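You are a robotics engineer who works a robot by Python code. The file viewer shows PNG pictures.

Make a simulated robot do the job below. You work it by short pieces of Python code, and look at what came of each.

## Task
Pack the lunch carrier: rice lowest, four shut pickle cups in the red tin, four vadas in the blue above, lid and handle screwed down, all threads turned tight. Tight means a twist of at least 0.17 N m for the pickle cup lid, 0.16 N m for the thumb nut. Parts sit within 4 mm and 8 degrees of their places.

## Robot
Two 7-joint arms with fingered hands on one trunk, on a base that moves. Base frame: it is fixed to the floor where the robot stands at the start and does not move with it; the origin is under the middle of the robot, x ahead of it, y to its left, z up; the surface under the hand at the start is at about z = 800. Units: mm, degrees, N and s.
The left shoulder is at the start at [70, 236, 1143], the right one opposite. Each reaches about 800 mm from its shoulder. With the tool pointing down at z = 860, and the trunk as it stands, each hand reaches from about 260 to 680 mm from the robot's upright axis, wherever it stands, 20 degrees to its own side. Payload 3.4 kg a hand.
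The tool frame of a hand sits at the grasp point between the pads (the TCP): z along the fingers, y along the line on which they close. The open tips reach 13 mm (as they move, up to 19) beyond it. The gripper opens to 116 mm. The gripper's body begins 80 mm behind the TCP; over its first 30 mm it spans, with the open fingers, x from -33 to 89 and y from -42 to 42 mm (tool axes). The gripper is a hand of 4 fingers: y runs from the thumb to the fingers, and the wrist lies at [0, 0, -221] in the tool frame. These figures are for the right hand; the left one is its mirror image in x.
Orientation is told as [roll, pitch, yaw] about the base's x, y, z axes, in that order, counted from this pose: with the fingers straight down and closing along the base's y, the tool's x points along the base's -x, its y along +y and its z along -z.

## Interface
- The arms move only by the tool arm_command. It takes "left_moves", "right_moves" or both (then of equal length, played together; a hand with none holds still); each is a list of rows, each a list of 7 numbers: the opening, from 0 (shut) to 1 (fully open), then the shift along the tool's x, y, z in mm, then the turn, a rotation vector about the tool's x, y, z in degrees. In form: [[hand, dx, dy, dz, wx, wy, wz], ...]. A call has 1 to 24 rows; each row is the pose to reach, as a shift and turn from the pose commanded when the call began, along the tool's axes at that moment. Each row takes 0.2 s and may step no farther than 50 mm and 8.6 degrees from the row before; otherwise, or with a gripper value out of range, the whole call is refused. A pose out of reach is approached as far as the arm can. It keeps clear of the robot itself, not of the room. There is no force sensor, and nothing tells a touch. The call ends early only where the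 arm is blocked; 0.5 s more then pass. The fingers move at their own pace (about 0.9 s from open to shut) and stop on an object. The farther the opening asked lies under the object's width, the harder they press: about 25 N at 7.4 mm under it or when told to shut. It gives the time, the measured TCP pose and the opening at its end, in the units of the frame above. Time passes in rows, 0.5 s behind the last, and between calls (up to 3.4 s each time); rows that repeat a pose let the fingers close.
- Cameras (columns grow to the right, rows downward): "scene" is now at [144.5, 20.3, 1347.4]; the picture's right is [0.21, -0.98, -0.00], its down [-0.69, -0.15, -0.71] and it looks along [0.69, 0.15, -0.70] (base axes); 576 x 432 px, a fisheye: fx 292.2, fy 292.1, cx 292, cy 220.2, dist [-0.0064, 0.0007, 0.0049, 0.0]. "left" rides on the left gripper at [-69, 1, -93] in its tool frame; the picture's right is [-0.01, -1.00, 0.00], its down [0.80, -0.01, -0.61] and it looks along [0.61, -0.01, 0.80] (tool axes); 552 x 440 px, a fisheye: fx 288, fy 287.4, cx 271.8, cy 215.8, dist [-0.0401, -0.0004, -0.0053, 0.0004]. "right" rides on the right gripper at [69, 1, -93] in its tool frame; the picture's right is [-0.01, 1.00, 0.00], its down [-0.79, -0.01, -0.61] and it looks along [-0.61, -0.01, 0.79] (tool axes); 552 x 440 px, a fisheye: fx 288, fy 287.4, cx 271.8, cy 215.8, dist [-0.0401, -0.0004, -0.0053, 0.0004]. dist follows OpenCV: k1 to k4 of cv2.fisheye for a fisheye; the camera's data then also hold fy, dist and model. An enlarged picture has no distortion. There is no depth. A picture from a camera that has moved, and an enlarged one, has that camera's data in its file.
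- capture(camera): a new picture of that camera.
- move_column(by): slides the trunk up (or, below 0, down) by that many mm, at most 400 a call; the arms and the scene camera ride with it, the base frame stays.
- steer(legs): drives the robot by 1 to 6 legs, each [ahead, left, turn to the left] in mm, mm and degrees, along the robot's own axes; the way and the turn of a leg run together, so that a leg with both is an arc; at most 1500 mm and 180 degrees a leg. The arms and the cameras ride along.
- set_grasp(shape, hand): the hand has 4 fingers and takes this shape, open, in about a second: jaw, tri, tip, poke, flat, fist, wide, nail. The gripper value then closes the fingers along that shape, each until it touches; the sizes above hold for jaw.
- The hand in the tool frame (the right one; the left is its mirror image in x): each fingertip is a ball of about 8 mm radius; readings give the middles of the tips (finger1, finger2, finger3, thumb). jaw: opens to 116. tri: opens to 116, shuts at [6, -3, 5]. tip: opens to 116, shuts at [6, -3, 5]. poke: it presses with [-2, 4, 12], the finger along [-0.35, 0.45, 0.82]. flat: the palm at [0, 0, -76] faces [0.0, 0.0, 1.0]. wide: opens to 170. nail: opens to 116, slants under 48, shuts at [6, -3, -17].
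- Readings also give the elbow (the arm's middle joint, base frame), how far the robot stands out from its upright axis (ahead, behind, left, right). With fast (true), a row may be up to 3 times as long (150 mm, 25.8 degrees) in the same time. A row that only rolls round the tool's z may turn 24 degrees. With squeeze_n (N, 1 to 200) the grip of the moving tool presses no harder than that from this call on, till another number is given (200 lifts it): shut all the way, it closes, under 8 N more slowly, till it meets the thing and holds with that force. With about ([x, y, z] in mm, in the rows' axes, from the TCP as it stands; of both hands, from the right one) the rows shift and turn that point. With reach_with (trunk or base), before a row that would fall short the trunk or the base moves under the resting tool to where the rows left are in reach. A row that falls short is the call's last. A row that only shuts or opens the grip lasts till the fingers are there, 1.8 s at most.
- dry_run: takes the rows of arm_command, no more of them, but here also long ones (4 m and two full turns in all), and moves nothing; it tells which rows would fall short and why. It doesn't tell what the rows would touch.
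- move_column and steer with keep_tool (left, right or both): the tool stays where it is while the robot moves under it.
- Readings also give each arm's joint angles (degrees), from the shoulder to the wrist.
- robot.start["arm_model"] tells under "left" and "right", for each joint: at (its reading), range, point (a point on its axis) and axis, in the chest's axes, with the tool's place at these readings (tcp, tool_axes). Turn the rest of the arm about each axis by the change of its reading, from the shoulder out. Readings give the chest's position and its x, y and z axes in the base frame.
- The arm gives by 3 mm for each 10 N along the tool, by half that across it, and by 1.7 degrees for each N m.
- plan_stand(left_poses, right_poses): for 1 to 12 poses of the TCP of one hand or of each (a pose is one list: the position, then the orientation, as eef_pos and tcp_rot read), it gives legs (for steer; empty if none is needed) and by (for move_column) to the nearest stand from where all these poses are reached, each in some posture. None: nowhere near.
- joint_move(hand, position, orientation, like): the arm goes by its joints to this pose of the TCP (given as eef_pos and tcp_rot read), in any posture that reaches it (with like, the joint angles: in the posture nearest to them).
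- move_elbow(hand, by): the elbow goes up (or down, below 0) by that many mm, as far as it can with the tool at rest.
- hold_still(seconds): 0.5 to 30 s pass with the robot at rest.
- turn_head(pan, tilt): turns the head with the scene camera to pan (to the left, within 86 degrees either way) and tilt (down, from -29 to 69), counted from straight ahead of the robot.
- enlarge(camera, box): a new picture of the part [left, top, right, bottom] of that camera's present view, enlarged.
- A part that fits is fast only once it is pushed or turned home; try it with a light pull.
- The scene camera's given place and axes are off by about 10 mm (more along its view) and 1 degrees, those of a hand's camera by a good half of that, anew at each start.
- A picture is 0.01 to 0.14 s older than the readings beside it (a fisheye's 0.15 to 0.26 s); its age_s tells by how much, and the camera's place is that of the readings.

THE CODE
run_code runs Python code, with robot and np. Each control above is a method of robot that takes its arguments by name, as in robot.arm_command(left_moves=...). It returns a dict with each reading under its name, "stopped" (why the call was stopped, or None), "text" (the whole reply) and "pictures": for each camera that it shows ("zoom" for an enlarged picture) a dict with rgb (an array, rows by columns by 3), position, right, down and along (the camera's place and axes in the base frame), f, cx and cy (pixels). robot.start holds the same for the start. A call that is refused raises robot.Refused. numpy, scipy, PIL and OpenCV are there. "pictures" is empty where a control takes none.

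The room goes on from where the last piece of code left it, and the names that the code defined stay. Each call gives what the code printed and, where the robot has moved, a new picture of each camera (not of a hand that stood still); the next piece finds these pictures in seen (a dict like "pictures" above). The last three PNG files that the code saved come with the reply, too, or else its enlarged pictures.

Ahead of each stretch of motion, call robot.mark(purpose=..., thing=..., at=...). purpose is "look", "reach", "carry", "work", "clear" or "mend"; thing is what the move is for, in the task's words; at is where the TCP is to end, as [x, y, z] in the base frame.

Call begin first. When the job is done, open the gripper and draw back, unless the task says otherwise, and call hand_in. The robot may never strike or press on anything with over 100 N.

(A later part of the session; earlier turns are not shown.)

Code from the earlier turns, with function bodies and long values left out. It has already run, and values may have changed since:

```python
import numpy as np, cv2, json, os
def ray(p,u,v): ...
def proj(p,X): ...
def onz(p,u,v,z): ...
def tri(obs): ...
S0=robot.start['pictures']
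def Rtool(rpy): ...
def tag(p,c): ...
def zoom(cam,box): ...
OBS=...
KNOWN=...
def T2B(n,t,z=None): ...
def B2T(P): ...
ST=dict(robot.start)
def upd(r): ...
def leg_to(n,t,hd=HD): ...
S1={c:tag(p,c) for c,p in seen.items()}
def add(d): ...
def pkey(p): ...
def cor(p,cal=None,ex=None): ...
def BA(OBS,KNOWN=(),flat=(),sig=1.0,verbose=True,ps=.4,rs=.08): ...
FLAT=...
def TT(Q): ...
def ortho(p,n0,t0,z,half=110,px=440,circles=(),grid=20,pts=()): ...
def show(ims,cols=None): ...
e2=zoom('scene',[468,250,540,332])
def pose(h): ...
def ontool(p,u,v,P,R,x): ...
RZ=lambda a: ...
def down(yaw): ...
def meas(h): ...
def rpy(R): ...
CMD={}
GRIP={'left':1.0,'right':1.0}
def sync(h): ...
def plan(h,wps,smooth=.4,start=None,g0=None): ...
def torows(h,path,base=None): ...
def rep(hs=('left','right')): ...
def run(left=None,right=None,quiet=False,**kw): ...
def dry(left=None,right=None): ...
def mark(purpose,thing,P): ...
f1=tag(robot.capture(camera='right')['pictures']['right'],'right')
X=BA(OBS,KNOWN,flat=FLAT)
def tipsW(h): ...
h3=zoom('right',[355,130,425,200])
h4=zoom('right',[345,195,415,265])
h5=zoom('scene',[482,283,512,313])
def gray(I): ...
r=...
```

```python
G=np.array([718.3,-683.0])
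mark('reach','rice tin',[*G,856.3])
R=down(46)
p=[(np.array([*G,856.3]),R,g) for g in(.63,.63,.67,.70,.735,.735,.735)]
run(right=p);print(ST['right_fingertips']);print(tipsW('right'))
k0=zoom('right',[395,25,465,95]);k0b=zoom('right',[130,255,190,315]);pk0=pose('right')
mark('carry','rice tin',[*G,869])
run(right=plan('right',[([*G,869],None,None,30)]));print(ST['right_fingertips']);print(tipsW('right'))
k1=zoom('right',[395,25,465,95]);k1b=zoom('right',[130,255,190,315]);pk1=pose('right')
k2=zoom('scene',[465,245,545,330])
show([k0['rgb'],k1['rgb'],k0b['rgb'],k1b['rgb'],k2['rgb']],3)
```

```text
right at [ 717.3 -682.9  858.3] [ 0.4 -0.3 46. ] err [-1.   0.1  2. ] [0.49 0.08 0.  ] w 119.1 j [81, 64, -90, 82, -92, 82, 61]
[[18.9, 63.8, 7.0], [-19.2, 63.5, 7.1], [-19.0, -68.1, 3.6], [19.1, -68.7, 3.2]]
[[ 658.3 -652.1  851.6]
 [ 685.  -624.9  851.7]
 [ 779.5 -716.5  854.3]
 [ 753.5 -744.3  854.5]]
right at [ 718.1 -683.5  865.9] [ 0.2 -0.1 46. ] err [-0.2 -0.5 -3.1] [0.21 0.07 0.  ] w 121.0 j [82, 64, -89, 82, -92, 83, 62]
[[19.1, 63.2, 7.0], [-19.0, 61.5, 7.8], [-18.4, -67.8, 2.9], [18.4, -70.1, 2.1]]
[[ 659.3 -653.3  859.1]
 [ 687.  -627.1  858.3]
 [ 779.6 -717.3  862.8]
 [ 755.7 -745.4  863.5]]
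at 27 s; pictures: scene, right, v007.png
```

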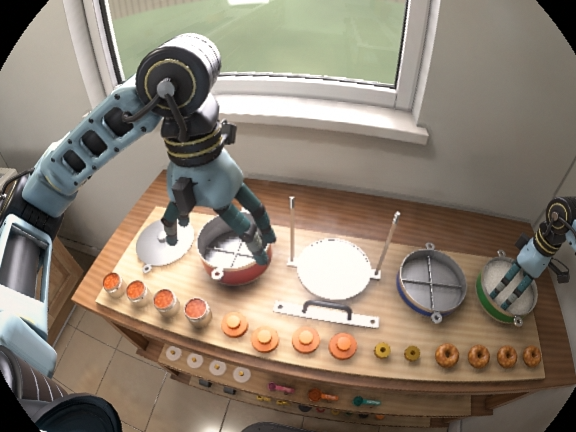

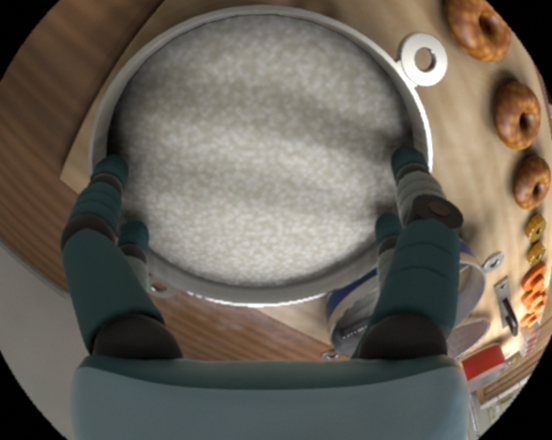

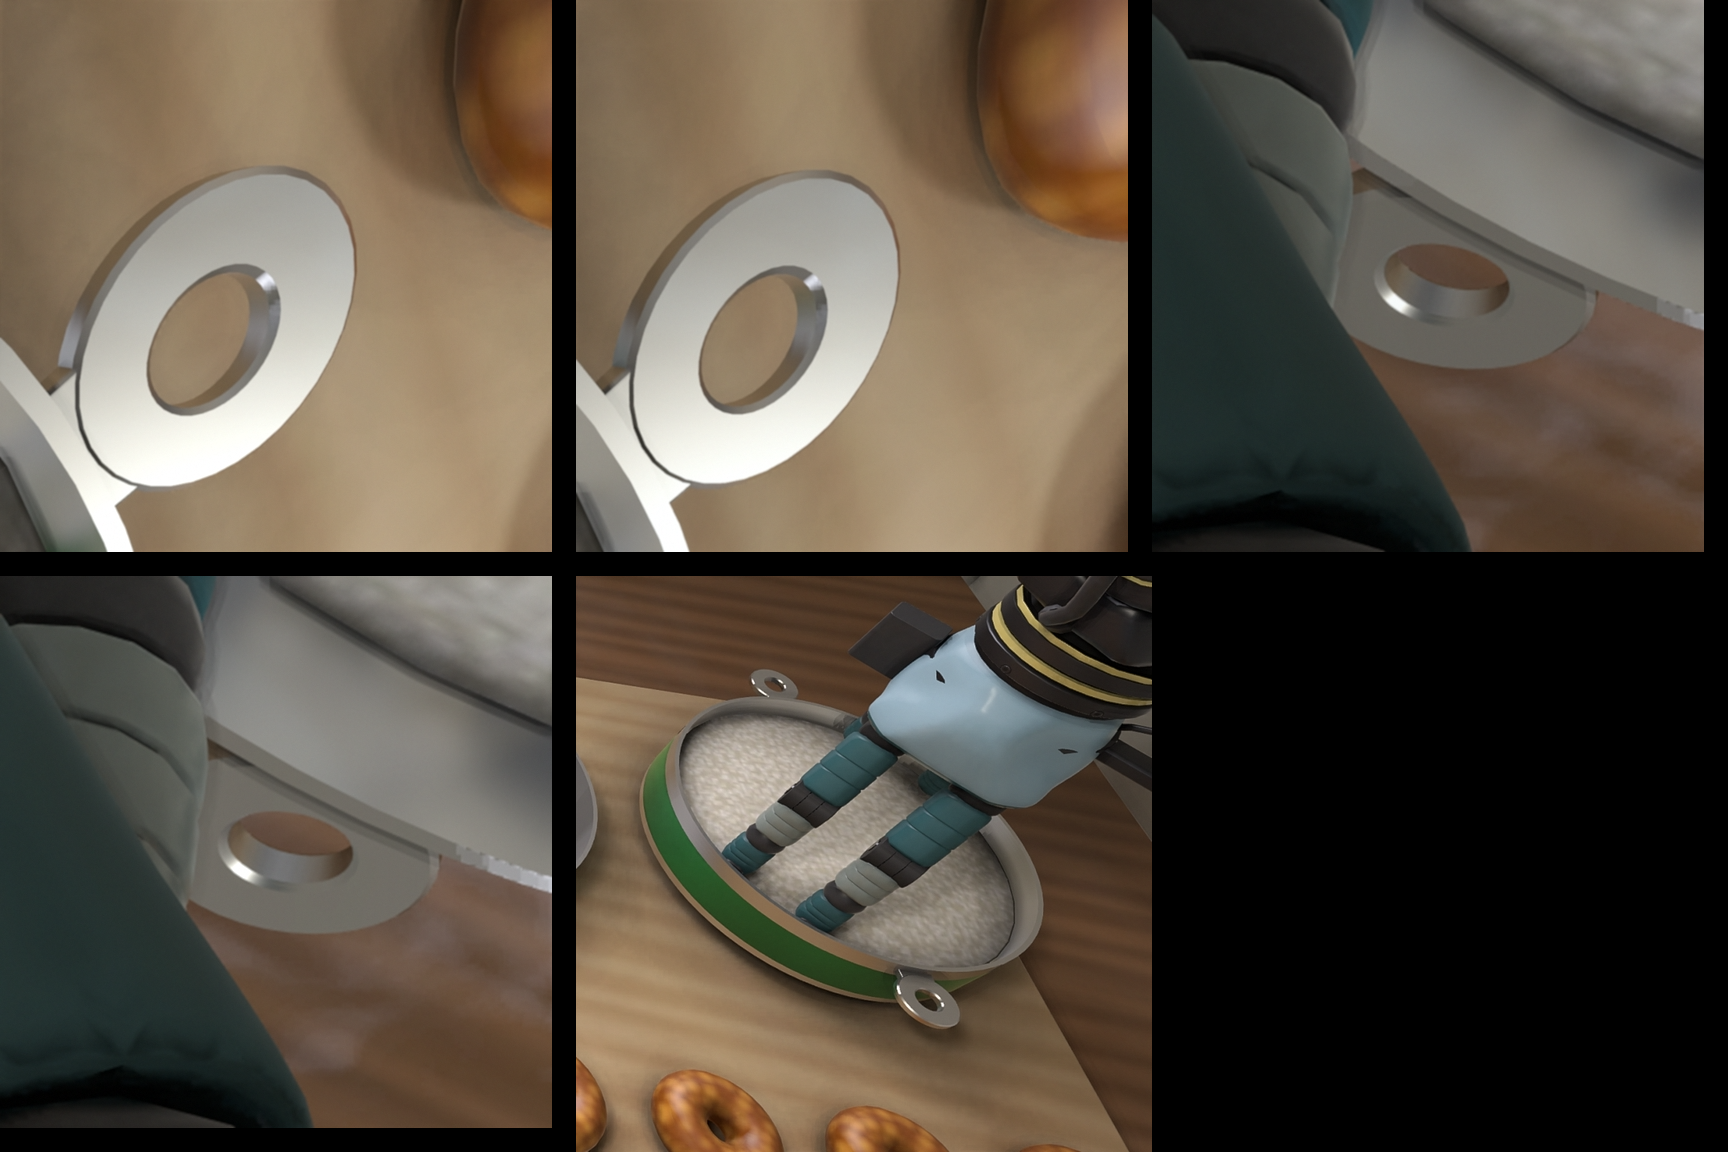

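```python
def intool(Xb,PR): return (PR[1].T@(Xb-PR[0])).round(1)
for o in ([(k1,763-576,340),(k2,925-576,1000-576)],[(k1b,286,851-576),(k2,774-576,684-576)]):
    Xb,e=tri([(cor(p),u,v) for p,u,v in o]);print(B2T(Xb).round(1),e,intool(Xb,pk1))
print('before',intool(onz(cor(k0),213,339,850.6),pk0),intool(onz(cor(k0b),1444-1152,284,850.6),pk0))
r=upd(robot.hold_still(seconds=3));rep(['right']);print(ST['right_fingertips'])
k3=zoom('right',[395,25,465,95]);k3b=zoom('right',[130,255,190,315]);k4=zoom('scene',[465,245,545,330])
def shift(a,b,box):
    A=a['rgb'].astype(np.float32).mean(2);B=b['rgb'].astype(np.float32).mean(2);l,t,r_,bt=box
    m=cv2.matchTemplate(B,A[t:bt,l:r_],cv2.TM_CCOEFF_NORMED);y,x=np.unravel_index(m.argmax(),m.shape);return int(x-l),int(y-t),round(float(m.max()),2)
print(shift(k1,k3,[110,250,270,430]),shift(k1b,k3b,[210,220,370,330]),shift(k2,k4,[315,395,385,455]))
```

```text
[ 626.1 -687.2  857.9] [0.7 0.7] [66.5 63.5  8.1]
[ 813.5 -684.4  859.3] [0.1 0.1] [-65.6 -69.3   6.5]
before [69.  64.2  7.8] [-63.5 -69.6   7.5]
right at [ 718.8 -683.9  866.7] [ 0.1 -0.4 46.1] err [ 0.5 -0.9 -2.3] [ 0.36 -0.21  0.1 ] w 113.4 j [82, 65, -89, 83, -92, 83, 62]
[[19.0, 61.8, 2.1], [-18.7, 60.6, 3.0], [-18.8, -70.9, 3.4], [19.1, -71.7, 1.6]]
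(-19, 5, 0.96) (0, -72, 0.83) (0, -3, 0.92)
at 31 s; pictures: scene, 067_zoom.png, 068_zoom.png, 069_zoom.png
```

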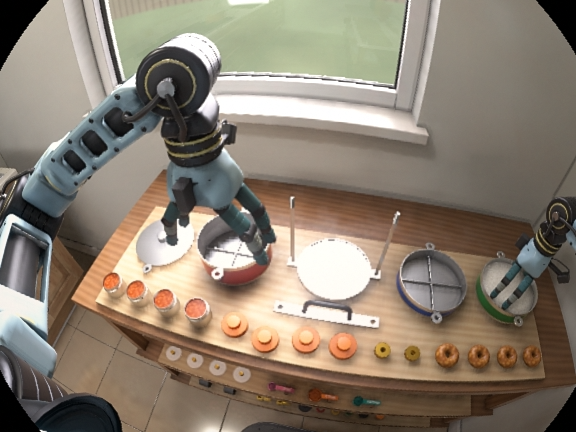

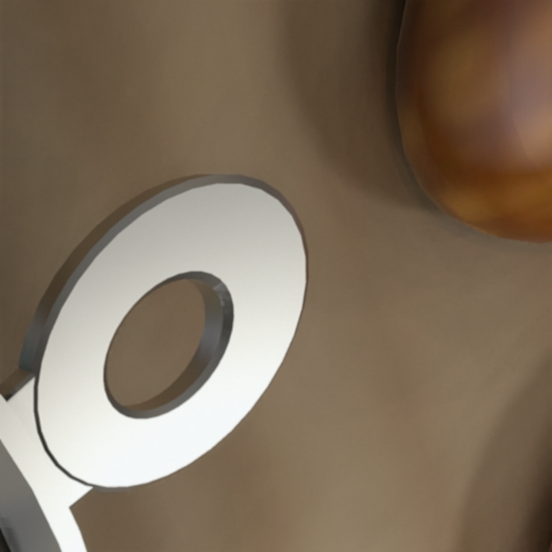

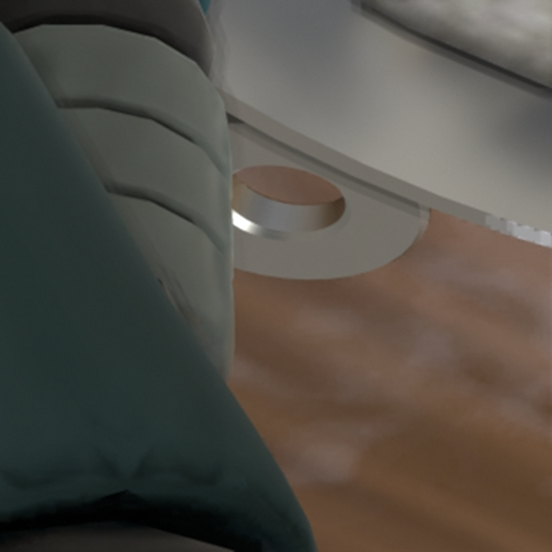

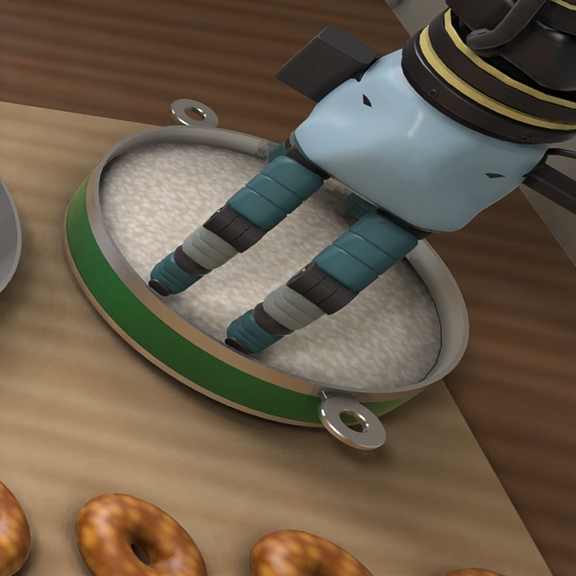

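```python
mark('mend','rice tin',[*G,890])
p=plan('right',[([*G,859],None,None,25)])
p+=[(p[-1][0],p[-1][1],g) for g in(.68,.6,.6)]
p+=plan('right',[([*G,890],None,.6,80)],start=p[-1][:2],g0=.6)
run(right=p);print(ST['right_fingertips'])
k5=zoom('right',[370,25,440,95]);k6=zoom('right',[145,220,205,280]);k7=zoom('scene',[465,245,545,330])
show([k5['rgb'],k6['rgb'],k7['rgb']])
```

```text
right at [ 717.1 -684.   889. ] [ 0.1  0.1 46. ] err [-1.2 -1.  -1. ] [-0.    0.14 -0.  ] w 102.3 j [87, 65, -91, 84, -91, 86, 62]
[[18.9, 59.1, 5.2], [-19.5, 59.2, 4.5], [-18.2, -59.2, 5.1], [19.2, -58.7, 4.9]]
at 34 s; pictures: scene, right, v008.png
```

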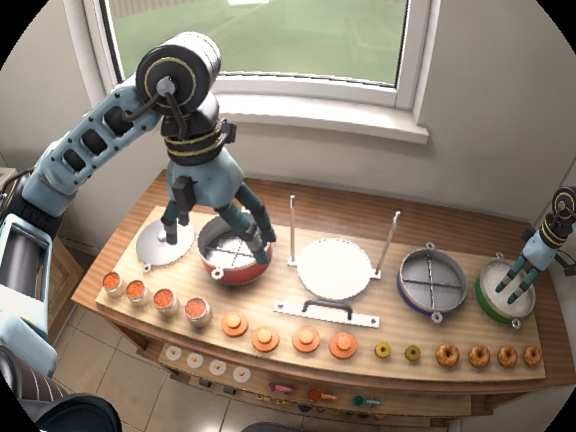

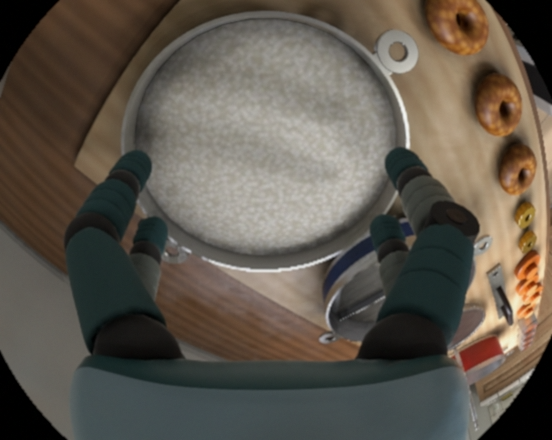

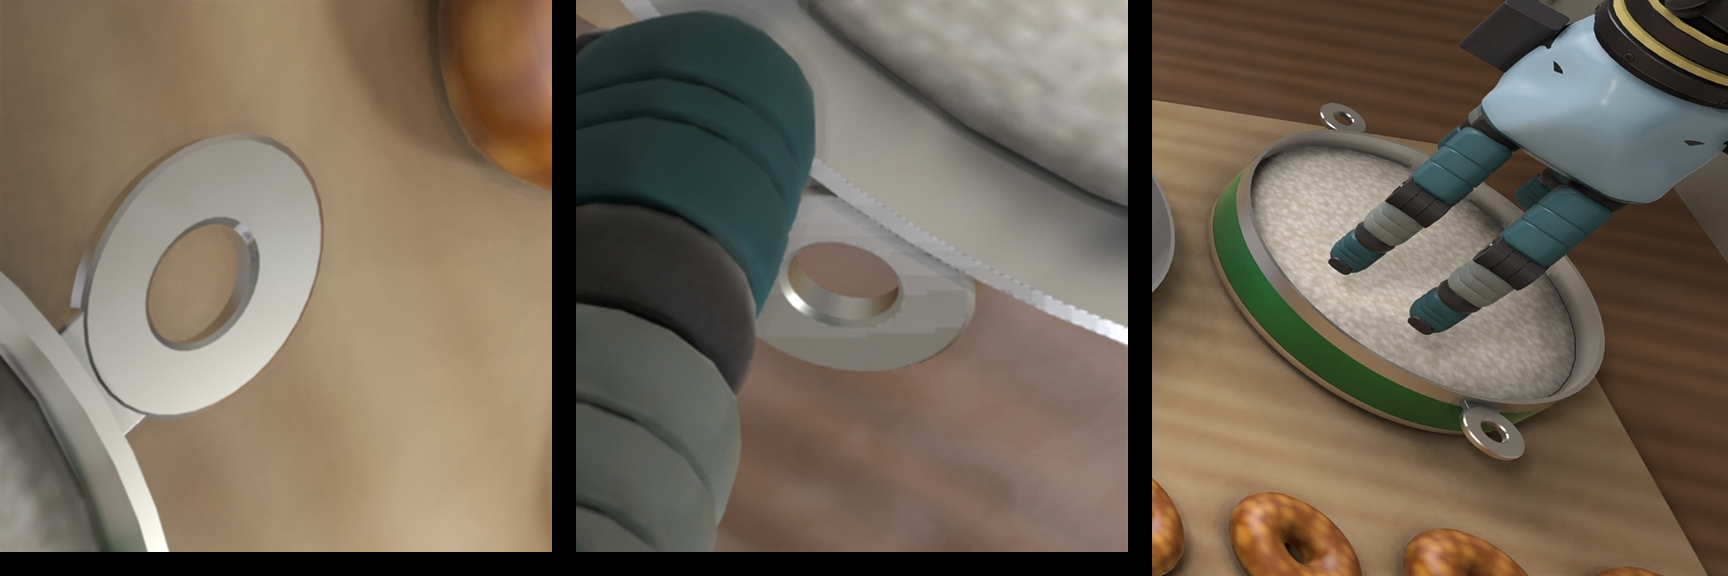

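```python
e1_=B2T(onz(cor(k5),203,284,850.6));e2_=B2T(onz(cor(k6),267,284,850.6))
e1s=B2T(onz(cor(k7),341,432,850.6));e2s=B2T(onz(cor(k7),192,118,850.6))
print(e1_.round(1),e2_.round(1),e1s.round(1),e2s.round(1))
G=((e1_+e2_)/2)[:2];print(G,np.degrees(np.arctan2(*(e2_-e1_)[[1,0]])))
CMD['right']=(CMD['right'][0]+np.array([-.8,-.7,-.5]),CMD['right'][1])
mark('reach','rice tin',[*G,833])
run(right=plan('right',[([*G,878],None,1.0,100,41,.8),([*G,850],None,1,80),([*G,833.5],None,1,40)]))
print(ST['right_fingertips']);print(tipsW('right'))
m1=zoom('scene',[460,240,550,335])
```

```text
[ 621.7 -684.1  850.6] [ 811.6 -682.1  850.6] [ 624.6 -686.3  850.6] [ 811.2 -684.5  850.6]
[ 716.65582291 -683.1120757 ] 0.5858867628295821
right at [ 718.1 -684.2  836.6] [-0.8  0.1 45.9] err [ 1.5 -1.   3.1] [-0.63 -0.51 -0.1 ] w 168.4 j [81, 64, -93, 82, -93, 78, 63]
[[19.0, 96.4, -14.0], [-19.1, 95.3, -14.1], [-19.1, -94.3, -14.1], [18.9, -93.3, -11.3]]
[[ 635.6 -630.6  849.3]
 [ 662.9 -604.   849.3]
 [ 799.  -735.9  852. ]
 [ 771.9 -762.5  849.2]]
at 37 s; pictures: scene, right, 077_zoom.png
```

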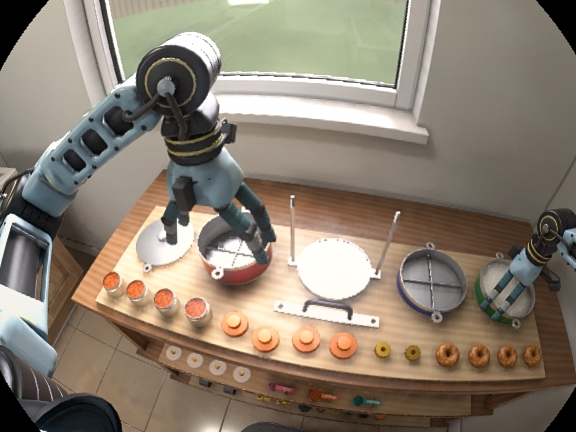

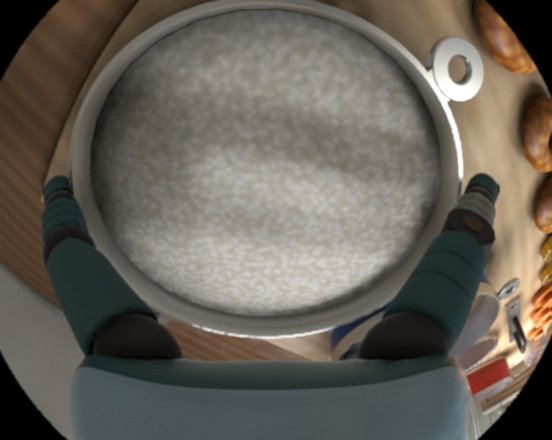

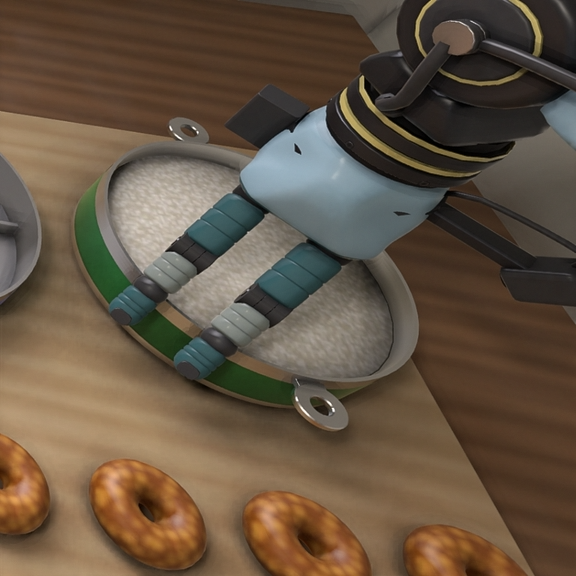

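```python
G=np.array([717.5,-684.3])
P=np.array([*G,835.]);R=CMD['right'][1]
run(right=[(P,R,g) for g in (.93,.86,.80,.80,.80)]);print(ST['right_fingertips']);print(tipsW('right'))
m2=zoom('right',[420,30,500,110]);m2s=zoom('scene',[460,240,550,335])
mark('carry','rice tin',[*G,850])
run(right=plan('right',[([*G,850],None,None,25)]));print(ST['right_fingertips']);print(tipsW('right'))
upd(robot.hold_still(seconds=.5))
m3=zoom('right',[420,30,500,110]);m3s=zoom('scene',[460,240,550,335]);m3f=tag(robot.capture(camera='right')['pictures']['right'],'right')
upd(robot.hold_still(seconds=3));rep(['right']);print(ST['right_fingertips'])
m4=zoom('right',[420,30,500,110]);m4s=zoom('scene',[460,240,550,335]);m4f=tag(robot.capture(camera='right')['pictures']['right'],'right')
show([m2['rgb'],m3['rgb'],m4['rgb'],m2s['rgb'],m3s['rgb'],m4s['rgb']],3)
```

```text
right at [ 717.4 -683.2  837.8] [-0.3 -0.1 45.8] err [-0.1  1.1  2.8] [-0.14 -0.29 -0.2 ] w 166.3 j [81, 63, -93, 81, -93, 79, 62]
[[18.8, 91.7, -11.7], [-18.7, 93.2, -11.9], [-18.6, -90.7, -10.6], [18.2, -92.0, -10.7]]
[[ 638.5 -632.8  849. ]
 [ 663.6 -604.8  849.2]
 [ 795.3 -733.1  848.9]
 [ 770.6 -760.4  848.9]]
right at [ 716.8 -684.1  850.4] [ 0.1  0.  45.9] err [-0.7  0.2  0.4] [ 0.07  0.07 -0.1 ] w 156.8 j [82, 64, -92, 82, -92, 81, 62]
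[[19.8, 86.5, -7.4], [-18.5, 86.8, -6.7], [-18.9, -84.6, -6.4], [19.6, -85.2, -6.7]]
[[ 640.9 -638.1  858. ]
 [ 667.3 -610.4  857.3]
 [ 790.7 -729.4  856.7]
 [ 764.3 -757.5  857. ]]
right at [ 716.7 -683.9  850.7] [ 0.2  0.  45.9] err [-0.8  0.4  0.7] [ 0.14  0.14 -0.1 ] w 155.5 j [82, 64, -92, 82, -92, 81, 62]
[[19.2, 84.7, -7.2], [-18.9, 85.2, -6.8], [-18.8, -85.0, -7.3], [19.6, -85.2, -6.7]]
at 43 s; pictures: scene, right, v009.png
```

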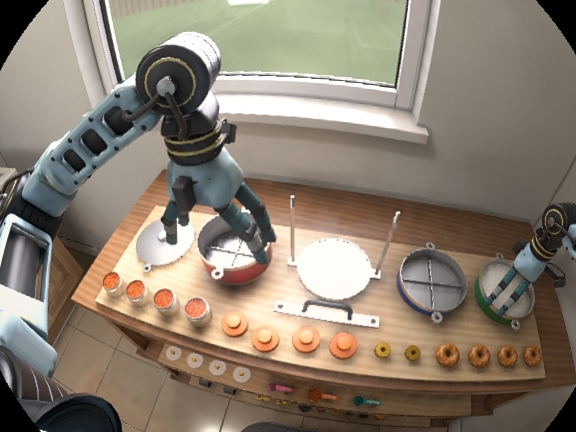

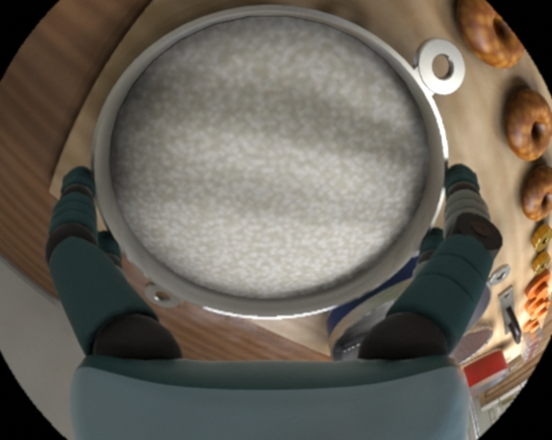

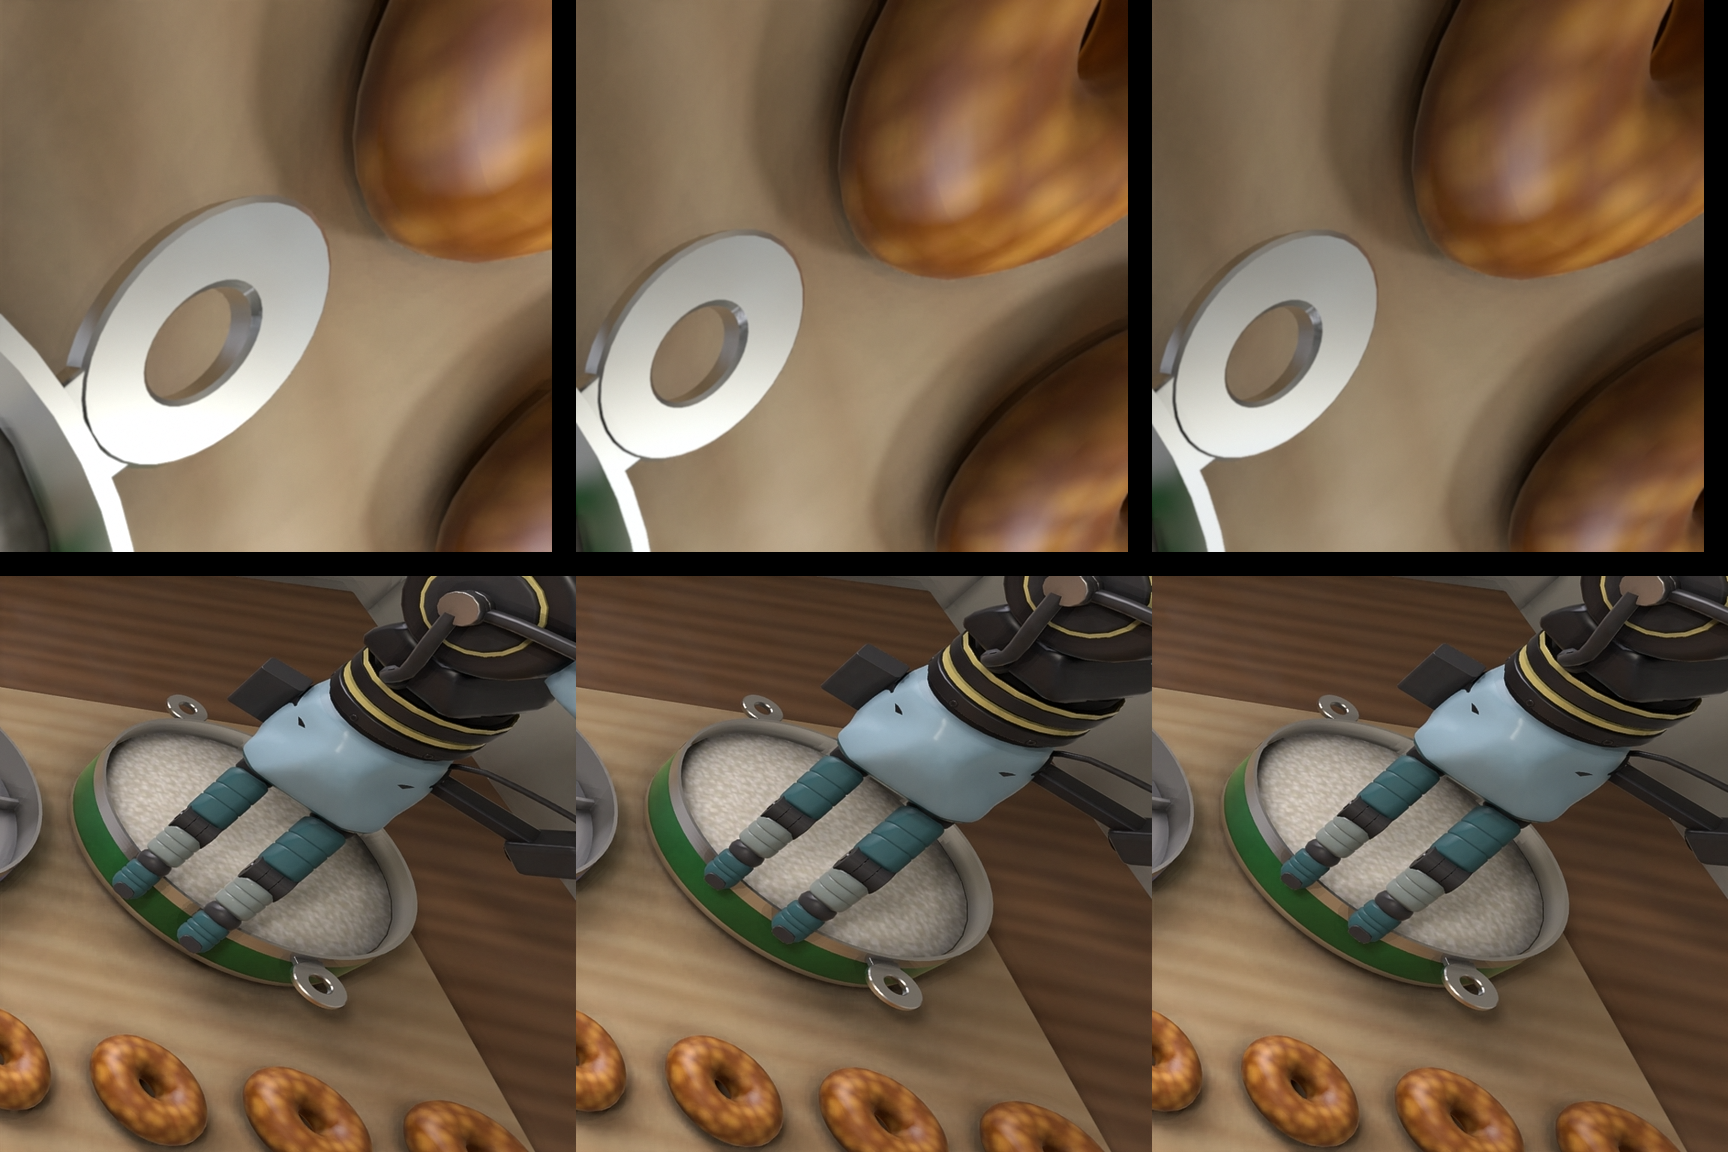

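```python
w1=zoom('scene',[455,120,576,400])
p0=cor(S0['scene']);p1=cor(S1['scene'])
print('floor line',[B2T(onz(p0,u,v,0)).round(0) for u,v in((462,343),(475,372),(490,405))])
pr=cor(S1['right'])
print('table back right',B2T(onz(pr,50,226,798)).round(0),'front right',B2T(onz(p0,544,235,798)).round(0))
# wall corner: vertical edge seen by scene (start) and right hand camera
d0=B2T(ray(p0,505,60));o0=B2T(p0['position']);d1_=B2T(ray(pr,20,275));o1=B2T(pr['position'])
s=np.linalg.solve(np.c_[d0[:2],-d1_[:2]],(o1-o0)[:2]);print('corner',(o0+s[0]*d0).round(0))
show([cv2.resize(S0['scene']['rgb'][0:432,400:576],None,fx=2,fy=2),cv2.resize(S1['right']['rgb'][100:400,0:200],None,fx=2,fy=2),w1['rgb']])
```

```text
floor line [array([ 438., -954.,    0.]), array([ 262., -967.,    0.]), array([  64., -990.,    0.])]
table back right [1021. -921.  798.] front right [ 494. -906.  798.]
corner [ 1125. -1075.  1180.]
at 43 s; pictures: v010.png
```

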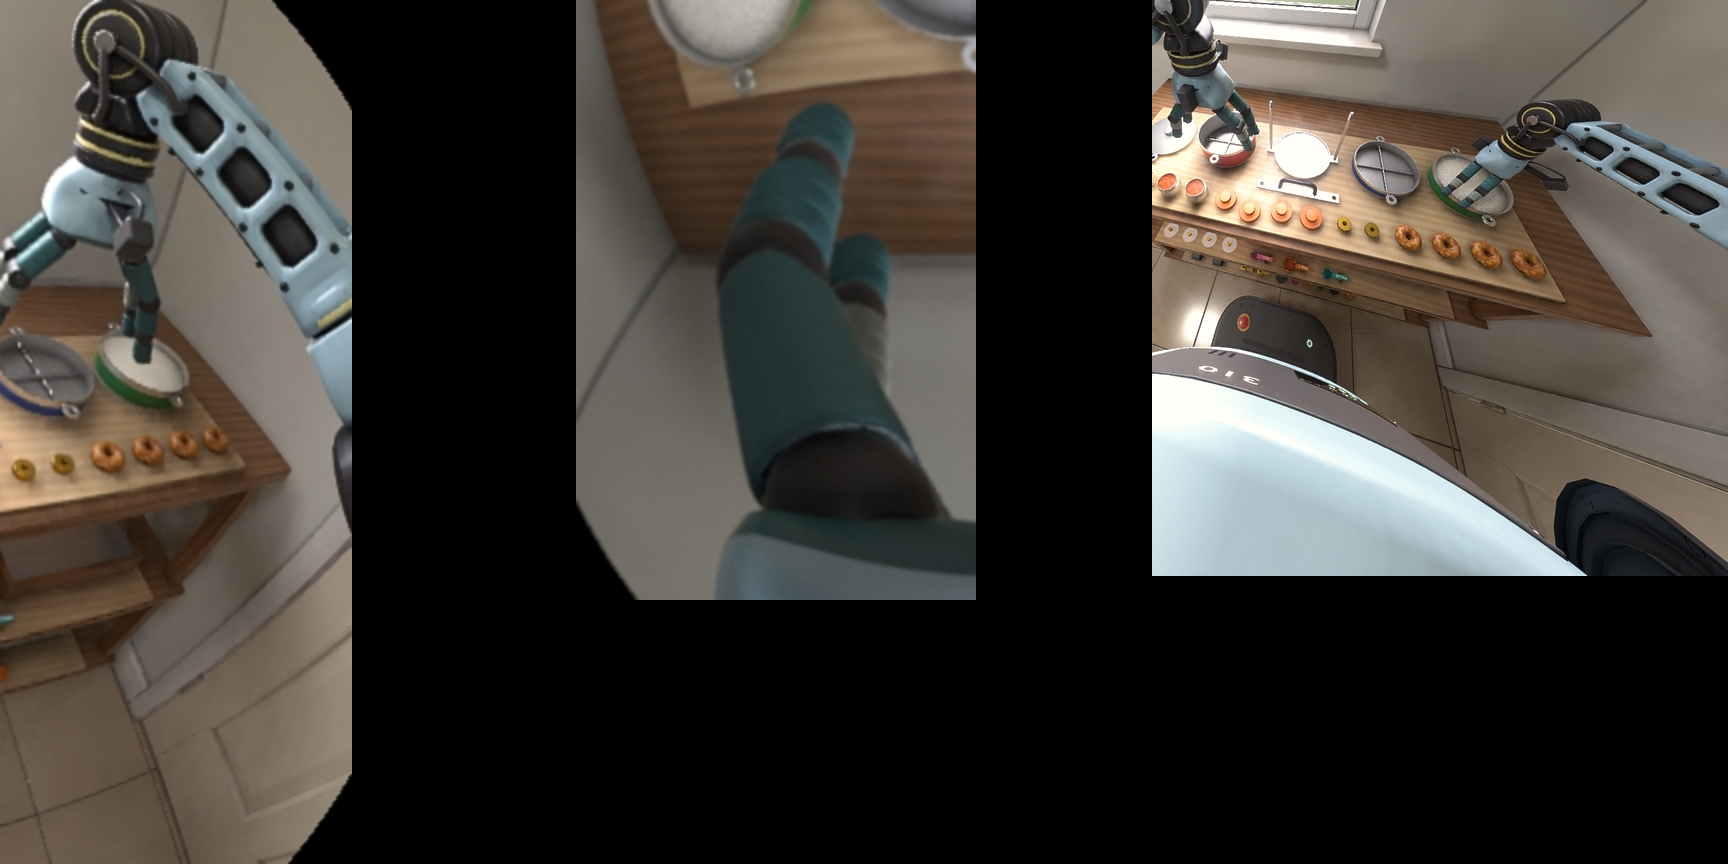

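```python
mark('mend','rice tin',[*G,905])
P,R=CMD['right']
run(right=plan('right',[(P+[0,0,3],None,.97,60,41,.3),([*G,905],down(75),.97,150)]))
upd(robot.set_grasp(shape='jaw',hand='right'));GRIP['right']=1.0
L=leg_to(222,-432);print(L)
r=upd(robot.steer(legs=[L],keep_tool='right'))
r=upd(robot.move_column(by=50,keep_tool='right'));print(r['text'])
print(B2T(np.array(ST['robot x, y, heading'])),B2T(np.array(ST['right_elbow'])));rep()
```

```text
right at [ 716.8 -684.3  904.2] [-0.1 -0.2 74.8] err [-0.7  0.  -0.8] [ 0.17 -0.15 -0.2 ] w 166.7 j [87, 65, -89, 84, -91, 88, 34]
[12.112063879529105, -153.53033748182673, 0.3000000000000007]
clock: 51.5
left_eef_pos: [647.4, -36.5, 1100.5]
left_tcp_rot: [0.0, 0.1, 20.5]
left_width: 115.9
left_shape: jaw
left_fingertips: [[-19.5, 66.6, 4.7], [18.6, 66.2, 5.1], [18.4, -66.4, 5.0], [-18.6, -66.0, 5.3]]
left_joint angles: [83.7, 48.6, -58.7, 121.5, -79.2, 114.7, -15.9]
left_elbow: [457.2, 167.9, 1191.8]
right_eef_pos: [908.4, -390.7, 905.6]
right_tcp_rot: [0.0, 0.0, 95.3]
right_width: 115.5
right_shape: jaw
right_fingertips: [[18.8, 67.3, 4.2], [-18.7, 65.8, 4.0], [-18.7, -66.4, 4.1], [18.6, -65.7, 5.2]]
right_joint angles: [80.6, 53.2, -89.9, 96.0, -96.6, 83.0, 58.3]
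right_elbow: [741.6, -648.7, 1168.5]
trunk travel left (down, up): [-703.0, 237.0]
robot x, y, heading: [356.6, -326.6, 20.5]
stands out: [577.0, 263.0, 497.0, 503.0]
chest position: [358.1, -325.3, 1198.3]
chest axes: [[0.9374, 0.3484, -0.0027], [-0.3484, 0.9374, 0.0002], [0.0026, 0.0007, 1.0]]
head pan, tilt: [12.3, 44.5]
[ 221.89222012 -429.645159     20.5       ] [ 471.99148399 -864.87356824 1168.5       ]
left at [ 595.  -257.8 1100.5] [0.  0.1 0.3] err [  11.7 -148.9   50. ] [ 0.  -0.1  0.5] w 115.9 j [84, 49, -59, 122, -79, 115, -16]
right at [ 717.6 -680.3  905.6] [ 0.   0.  75.1] err [0.1 4.  0.6] [0.  0.  0.1] w 115.5 j [81, 53, -90, 96, -97, 83, 58]
at 51 s; pictures: scene, right, left
```

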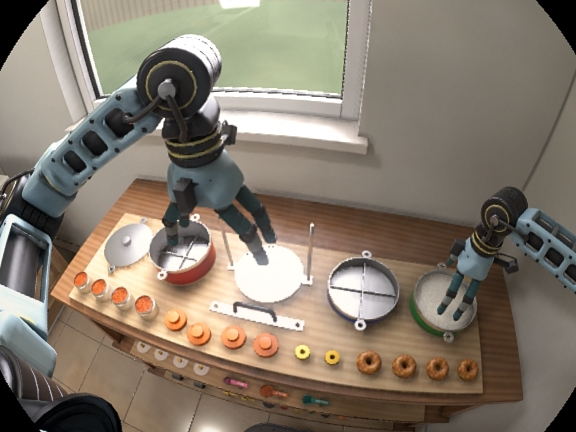

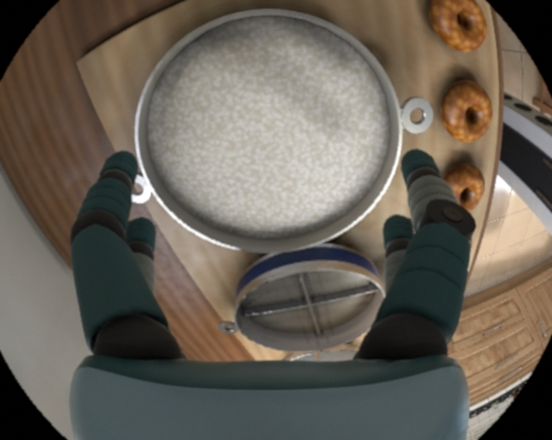

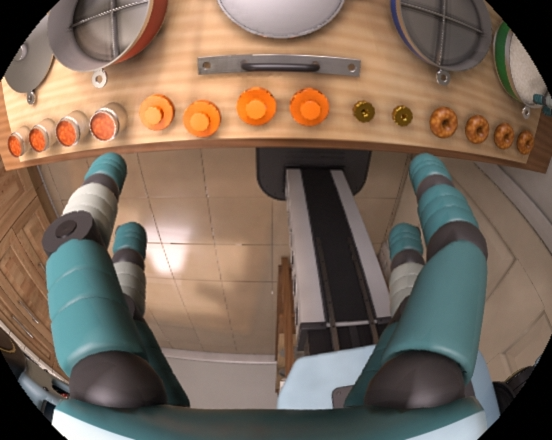

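```python
mark('reach','rice tin',[*G,905])
r=upd(robot.move_elbow(hand='right',by=-80));print(ST['stands out'],B2T(np.array(ST['right_elbow'])),ST['right_joint angles'])
upd(robot.hold_still(seconds=.5));rep()
n1=zoom('right',[390,85,450,145]);n2=zoom('right',[110,160,170,220]);n3=zoom('scene',[400,255,490,350]);n4=zoom('scene',[205,210,325,335]);n5=zoom('left',[185,35,425,140]);n6=zoom('scene',[290,245,425,380])
show([n1['rgb'],n2['rgb'],n3['rgb']]);show([n4['rgb'],n5['rgb'],n6['rgb']])
```

```text
[577.0, 263.0, 497.0, 500.0] [ 463.21483621 -851.94799461 1096.5       ] [54.6, 48.0, -55.4, 96.1, -112.3, 98.3, 54.5]
left at [ 595.  -257.7 1100.8] [0.  0.1 0.3] err [  11.7 -148.8   50.3] [ 0.  -0.1  0.5] w 115.9 j [84, 48, -59, 121, -79, 115, -16]
right at [ 717.7 -680.2  905.8] [-0.1  0.  75.1] err [0.2 4.1 0.8] [-0.03 -0.1   0.1 ] w 115.5 j [55, 48, -56, 96, -112, 98, 54]
at 53 s; pictures: scene, v011.png, v012.png
```

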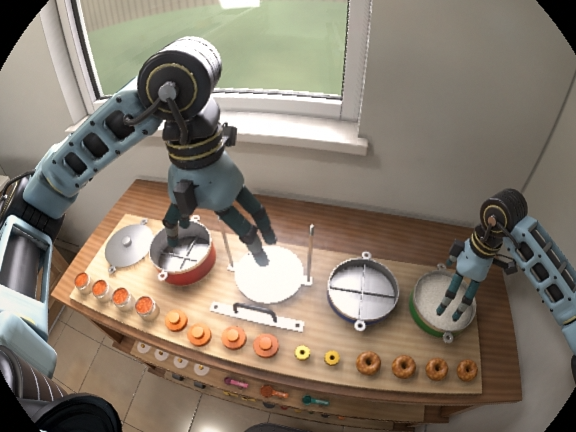

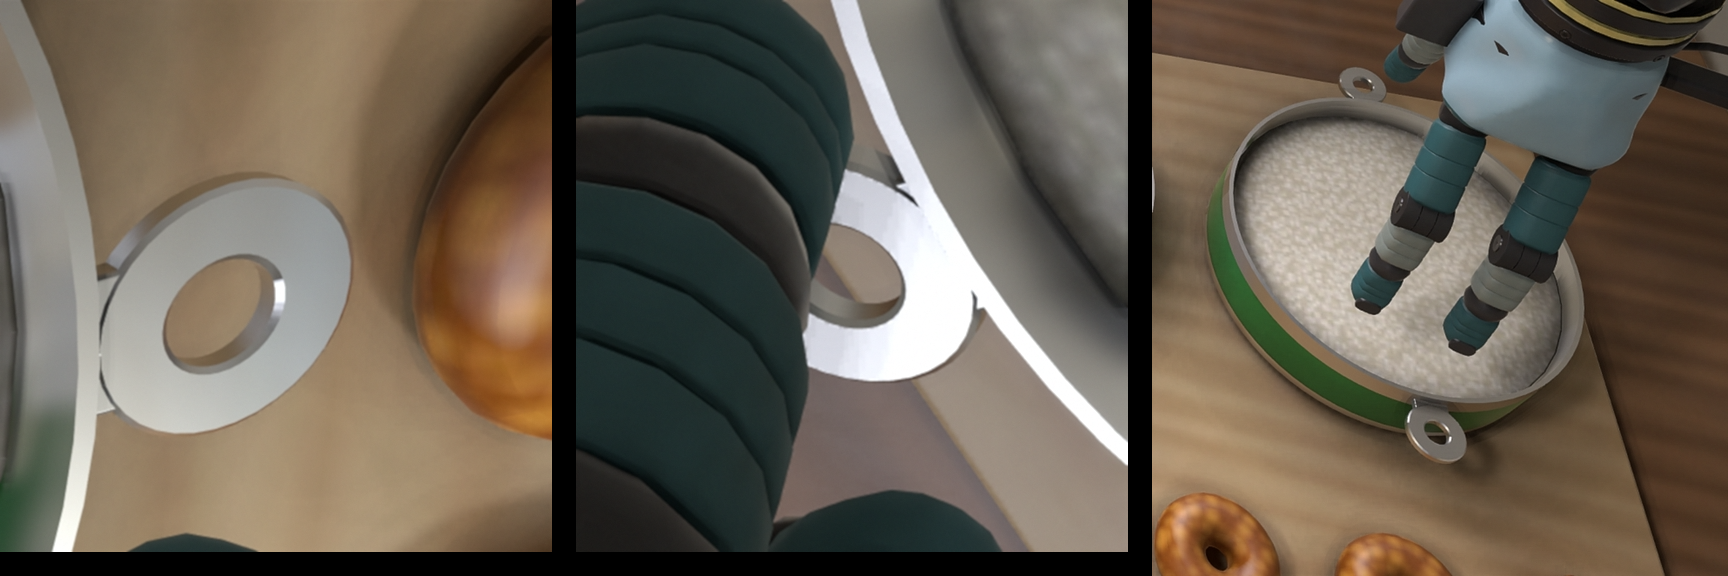

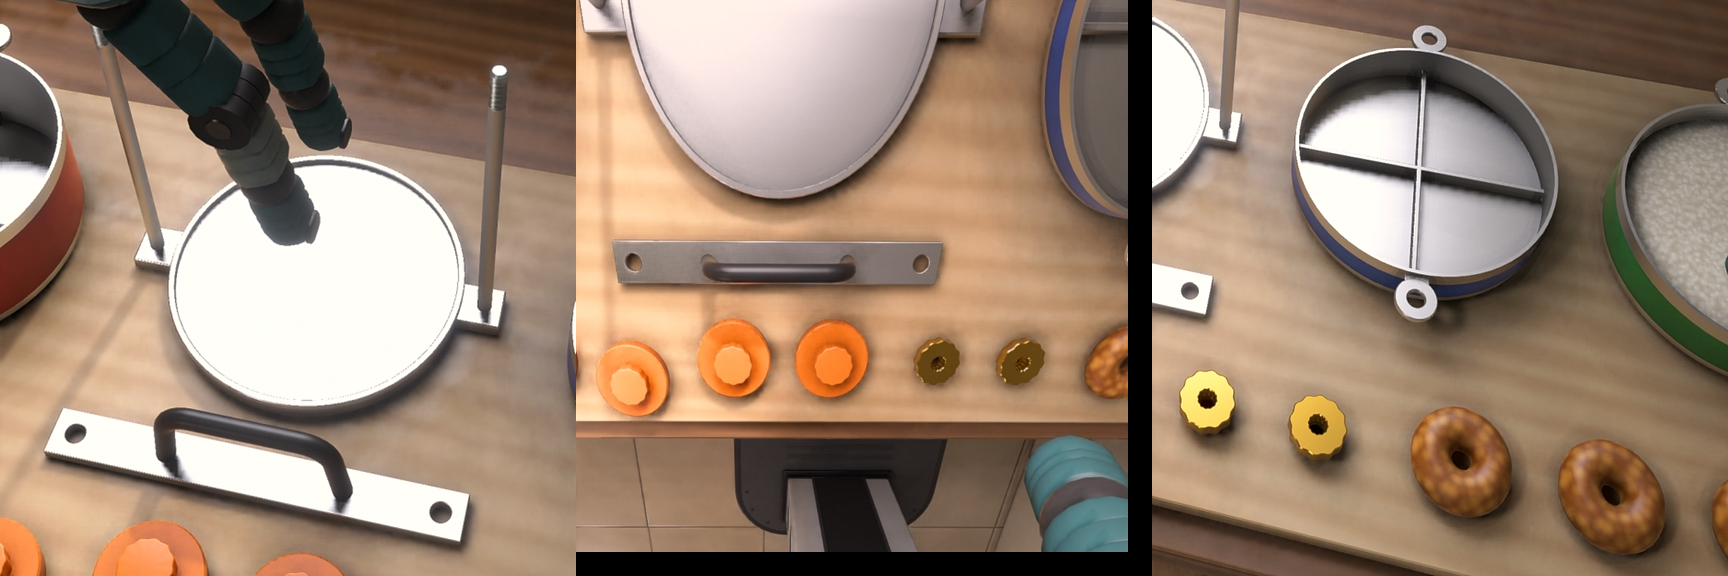

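```python
new=dict(handleL=[(n4,75,433),(n5,633-576,263)],handleR=[(n4,440,511),(n5,921-576,263),(n6,1189.5-1152,290)],
 rodLfoot=[(n4,158,245)],rodRfoot=[(n4,486,307),(n6,1226-1152,125)],rodRtip=[(n4,500,71)],
 lid2=[(n5,628-576,386)],lid3=[(n5,732-576,367)],lid4=[(n5,833-576,367)],nut1=[(n5,938-576,363),(n6,1207-1152,399)],nut2=[(n5,1023-576,363),(n6,1318-1152,425)],
 blue_e1=[(n6,1416-1152,299)],blue_e2=[(n6,1429-1152,38)],blue_c=[(n6,1418-1152,169)],
 g2e1=[(n1,224,314),(n3,1436-1152,432)],g2e2=[(n2,848-576,275),(n3,1362-1152,84)])
for n,o in new.items():
    if n in X: print(n,[(p['cam'],(B2T(onz(cor(p),u,v,X[n][2]))-B2T(X[n]))[:2].round(1).tolist()) for p,u,v in o])
add(new);FLAT.append(['g2e1','g2e2','green_e1','green_e2'])
X=BA(OBS,KNOWN,flat=FLAT)
```

```text
handleL [('scene', [-0.8, 1.5]), ('left', [-3.3, 0.6])]
handleR [('scene', [-0.4, 1.4]), ('left', [-2.6, 0.1]), ('scene', [-0.7, 1.1])]
rodLfoot [('scene', [-0.0, 1.6])]
rodRfoot [('scene', [-0.7, 1.3]), ('scene', [0.0, 1.4])]
rodRtip [('scene', [-1.0, 0.5])]
lid2 [('left', [-1.6, 0.4])]
lid3 [('left', [-3.6, 0.6])]
lid4 [('left', [-3.5, 0.5])]
nut1 [('left', [-3.0, 0.5]), ('scene', [-1.6, 1.0])]
nut2 [('left', [-2.7, 0.0]), ('scene', [-1.6, 0.5])]
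blue_e1 [('scene', [-0.6, 0.5])]
blue_e2 [('scene', [-0.8, 1.3])]
blue_c [('scene', [-1.0, 1.8])]
scene [ 1.9  -1.7  10.2  -1.42 -0.48 -0.19]
left [1.99 0.85 8.43 0.25 0.18 0.15]
right [ 0.64  1.97 -6.    0.01  0.58  0.19]
left [-0.26  0.2  -0.15 -0.   -0.12 -0.05]
left [ 0.2   0.12  0.45 -0.11  0.09  0.05]
left [ 0.08 -0.35 -0.2   0.14  0.02  0.01]
right [0.03 0.02 0.24 0.01 0.02 0.1 ]
right [ 0.02  0.21 -0.18 -0.01 -0.05 -0.01]
right [ 0.31 -0.24 -0.86  0.02  0.12 -0.07]
right [-0.36  0.03  0.59 -0.02 -0.05  0.01]
scene [ 0.11 -0.1   0.12  0.04  0.01 -0.01]
scene [-0.   -0.    0.08  0.   -0.02  0.01]
scene [-0.06  0.02  0.04 -0.02 -0.05  0.  ]
scene [-0.07  0.12 -0.2  -0.04 -0.01  0.01]
scene [ 0.03 -0.05 -0.04  0.    0.08 -0.02]
handleL [ 615.8 -178.2  816.2] [0.1, 0.6, 0.2, 0.2, 1.4, 0.9, 0.7, 0.3, 0.9]
handleR [ 617.3 -364.   816.1] [0.8, 0.4, 0.7, 0.1, 0.4, 1.1, 0.2, 1.1, 0.4, 0.7, 0.3, 0.2]
rodLfoot [ 730.3 -177.9  816.8] [1.4, 0.7, 0.6, 0.4, 0.8, 0.8]
rodRfoot [ 732.  -364.6  816.9] [1.3, 2.1, 1.4, 0.4, 1.6, 0.1, 0.8]
rodRtip [ 732.8 -363.1 1003.2] [1.5, 1.6, 0.2, 1.2, 0.4, 0.6]
lid1 [ 555.8 -101.4  832.4] [0.3, 1.3, 1.7, 1.8, 0.7, 3.1]
lid2 [ 540.9 -167.1  832.7] [0.9, 0.8, 0.2, 0.7, 2.1, 0.8, 1.4]
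lid3 [ 556.3 -241.3  832.5] [0.6, 0.3, 0.6, 0.9, 1.3, 1.2]
lid4 [ 556.9 -311.3  832.4] [1.4, 1.5, 0.6, 0.3, 1.5, 1.0, 1.1]
nut1 [ 557.5 -386.6  824.4] [0.5, 0.2, 2.3, 0.5, 0.3, 0.9, 0.3, 0.4, 1.4]
nut2 [ 557.9 -446.6  824.4] [1.0, 0.7, 0.1, 1.5, 1.4, 1.0, 0.3, 1.6]
blue_e1 [ 629.7 -491.2  841.4] [0.3, 0.8, 0.5, 0.4, 0.3, 2.3, 0.1, 0.7]
blue_e2 [ 816.6 -490.3  841.4] [0.5, 1.2, 0.7, 0.9, 0.9, 2.3, 0.1]
blue_c [ 723.4 -491.2  824.5] [0.5, 1.1, 0.6, 0.1, 0.5, 0.6, 0.8]
red_e1 [626.8 -51.7 874.8] [1.4, 1.0, 1.6, 1.4, 0.3, 1.1]
lid_e1 [626.3 149.1 817.6] [0.9, 1.1, 1.5, 1.0, 0.2]
cup1 [552.8 198.4 849.4] [0.3, 0.6, 0.5, 0.8]
cup2 [553.6 123.6 849.2] [1.1, 1.7, 0.9, 0.6, 1.5]
cup3 [554.5  47.8 849.3] [0.6, 2.9, 0.7, 0.5, 1.0]
boardFL [504.1 247.4 808.6] [0.6, 2.0, 4.8, 0.5]
rodLtip [ 731.4 -177.5 1003.1] [0.3, 0.1, 0.4, 0.9]
green_e1 [ 623.4 -684.7  851.3] [0.8, 0.8, 0.6, 0.3, 0.3, 1.0]
green_e2 [ 809.7 -681.8  851.2] [1.0, 0.5, 3.2, 1.2, 0.2, 0.6, 1.4]
red_e2 [813.  -50.5 874.8] [0.9, 0.6, 0.6]
lid_e2 [809.8 148.8 817.7] [0.8, 1.2]
lid_knob [718.9 150.8 830.2] [0.3, 0.3]
cup4 [553.7 -26.3 849.6] [1.6, 4.3, 2.5]
boardFR [ 510.  -792.2  808.6] [1.2, 0.2, 1.6]
boardBR [ 840.1 -790.3  808.6] [0.4, 0.5]
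boardBL [832.  248.9 808.6] [0.5, 0.7]
g2e1 [ 620.1 -685.5  851.5] [0.3, 3.8]
g2e2 [ 808.7 -683.3  851.4] [0.1, 0.8]
at 53 s; pictures: none, as the robot has not moved
```

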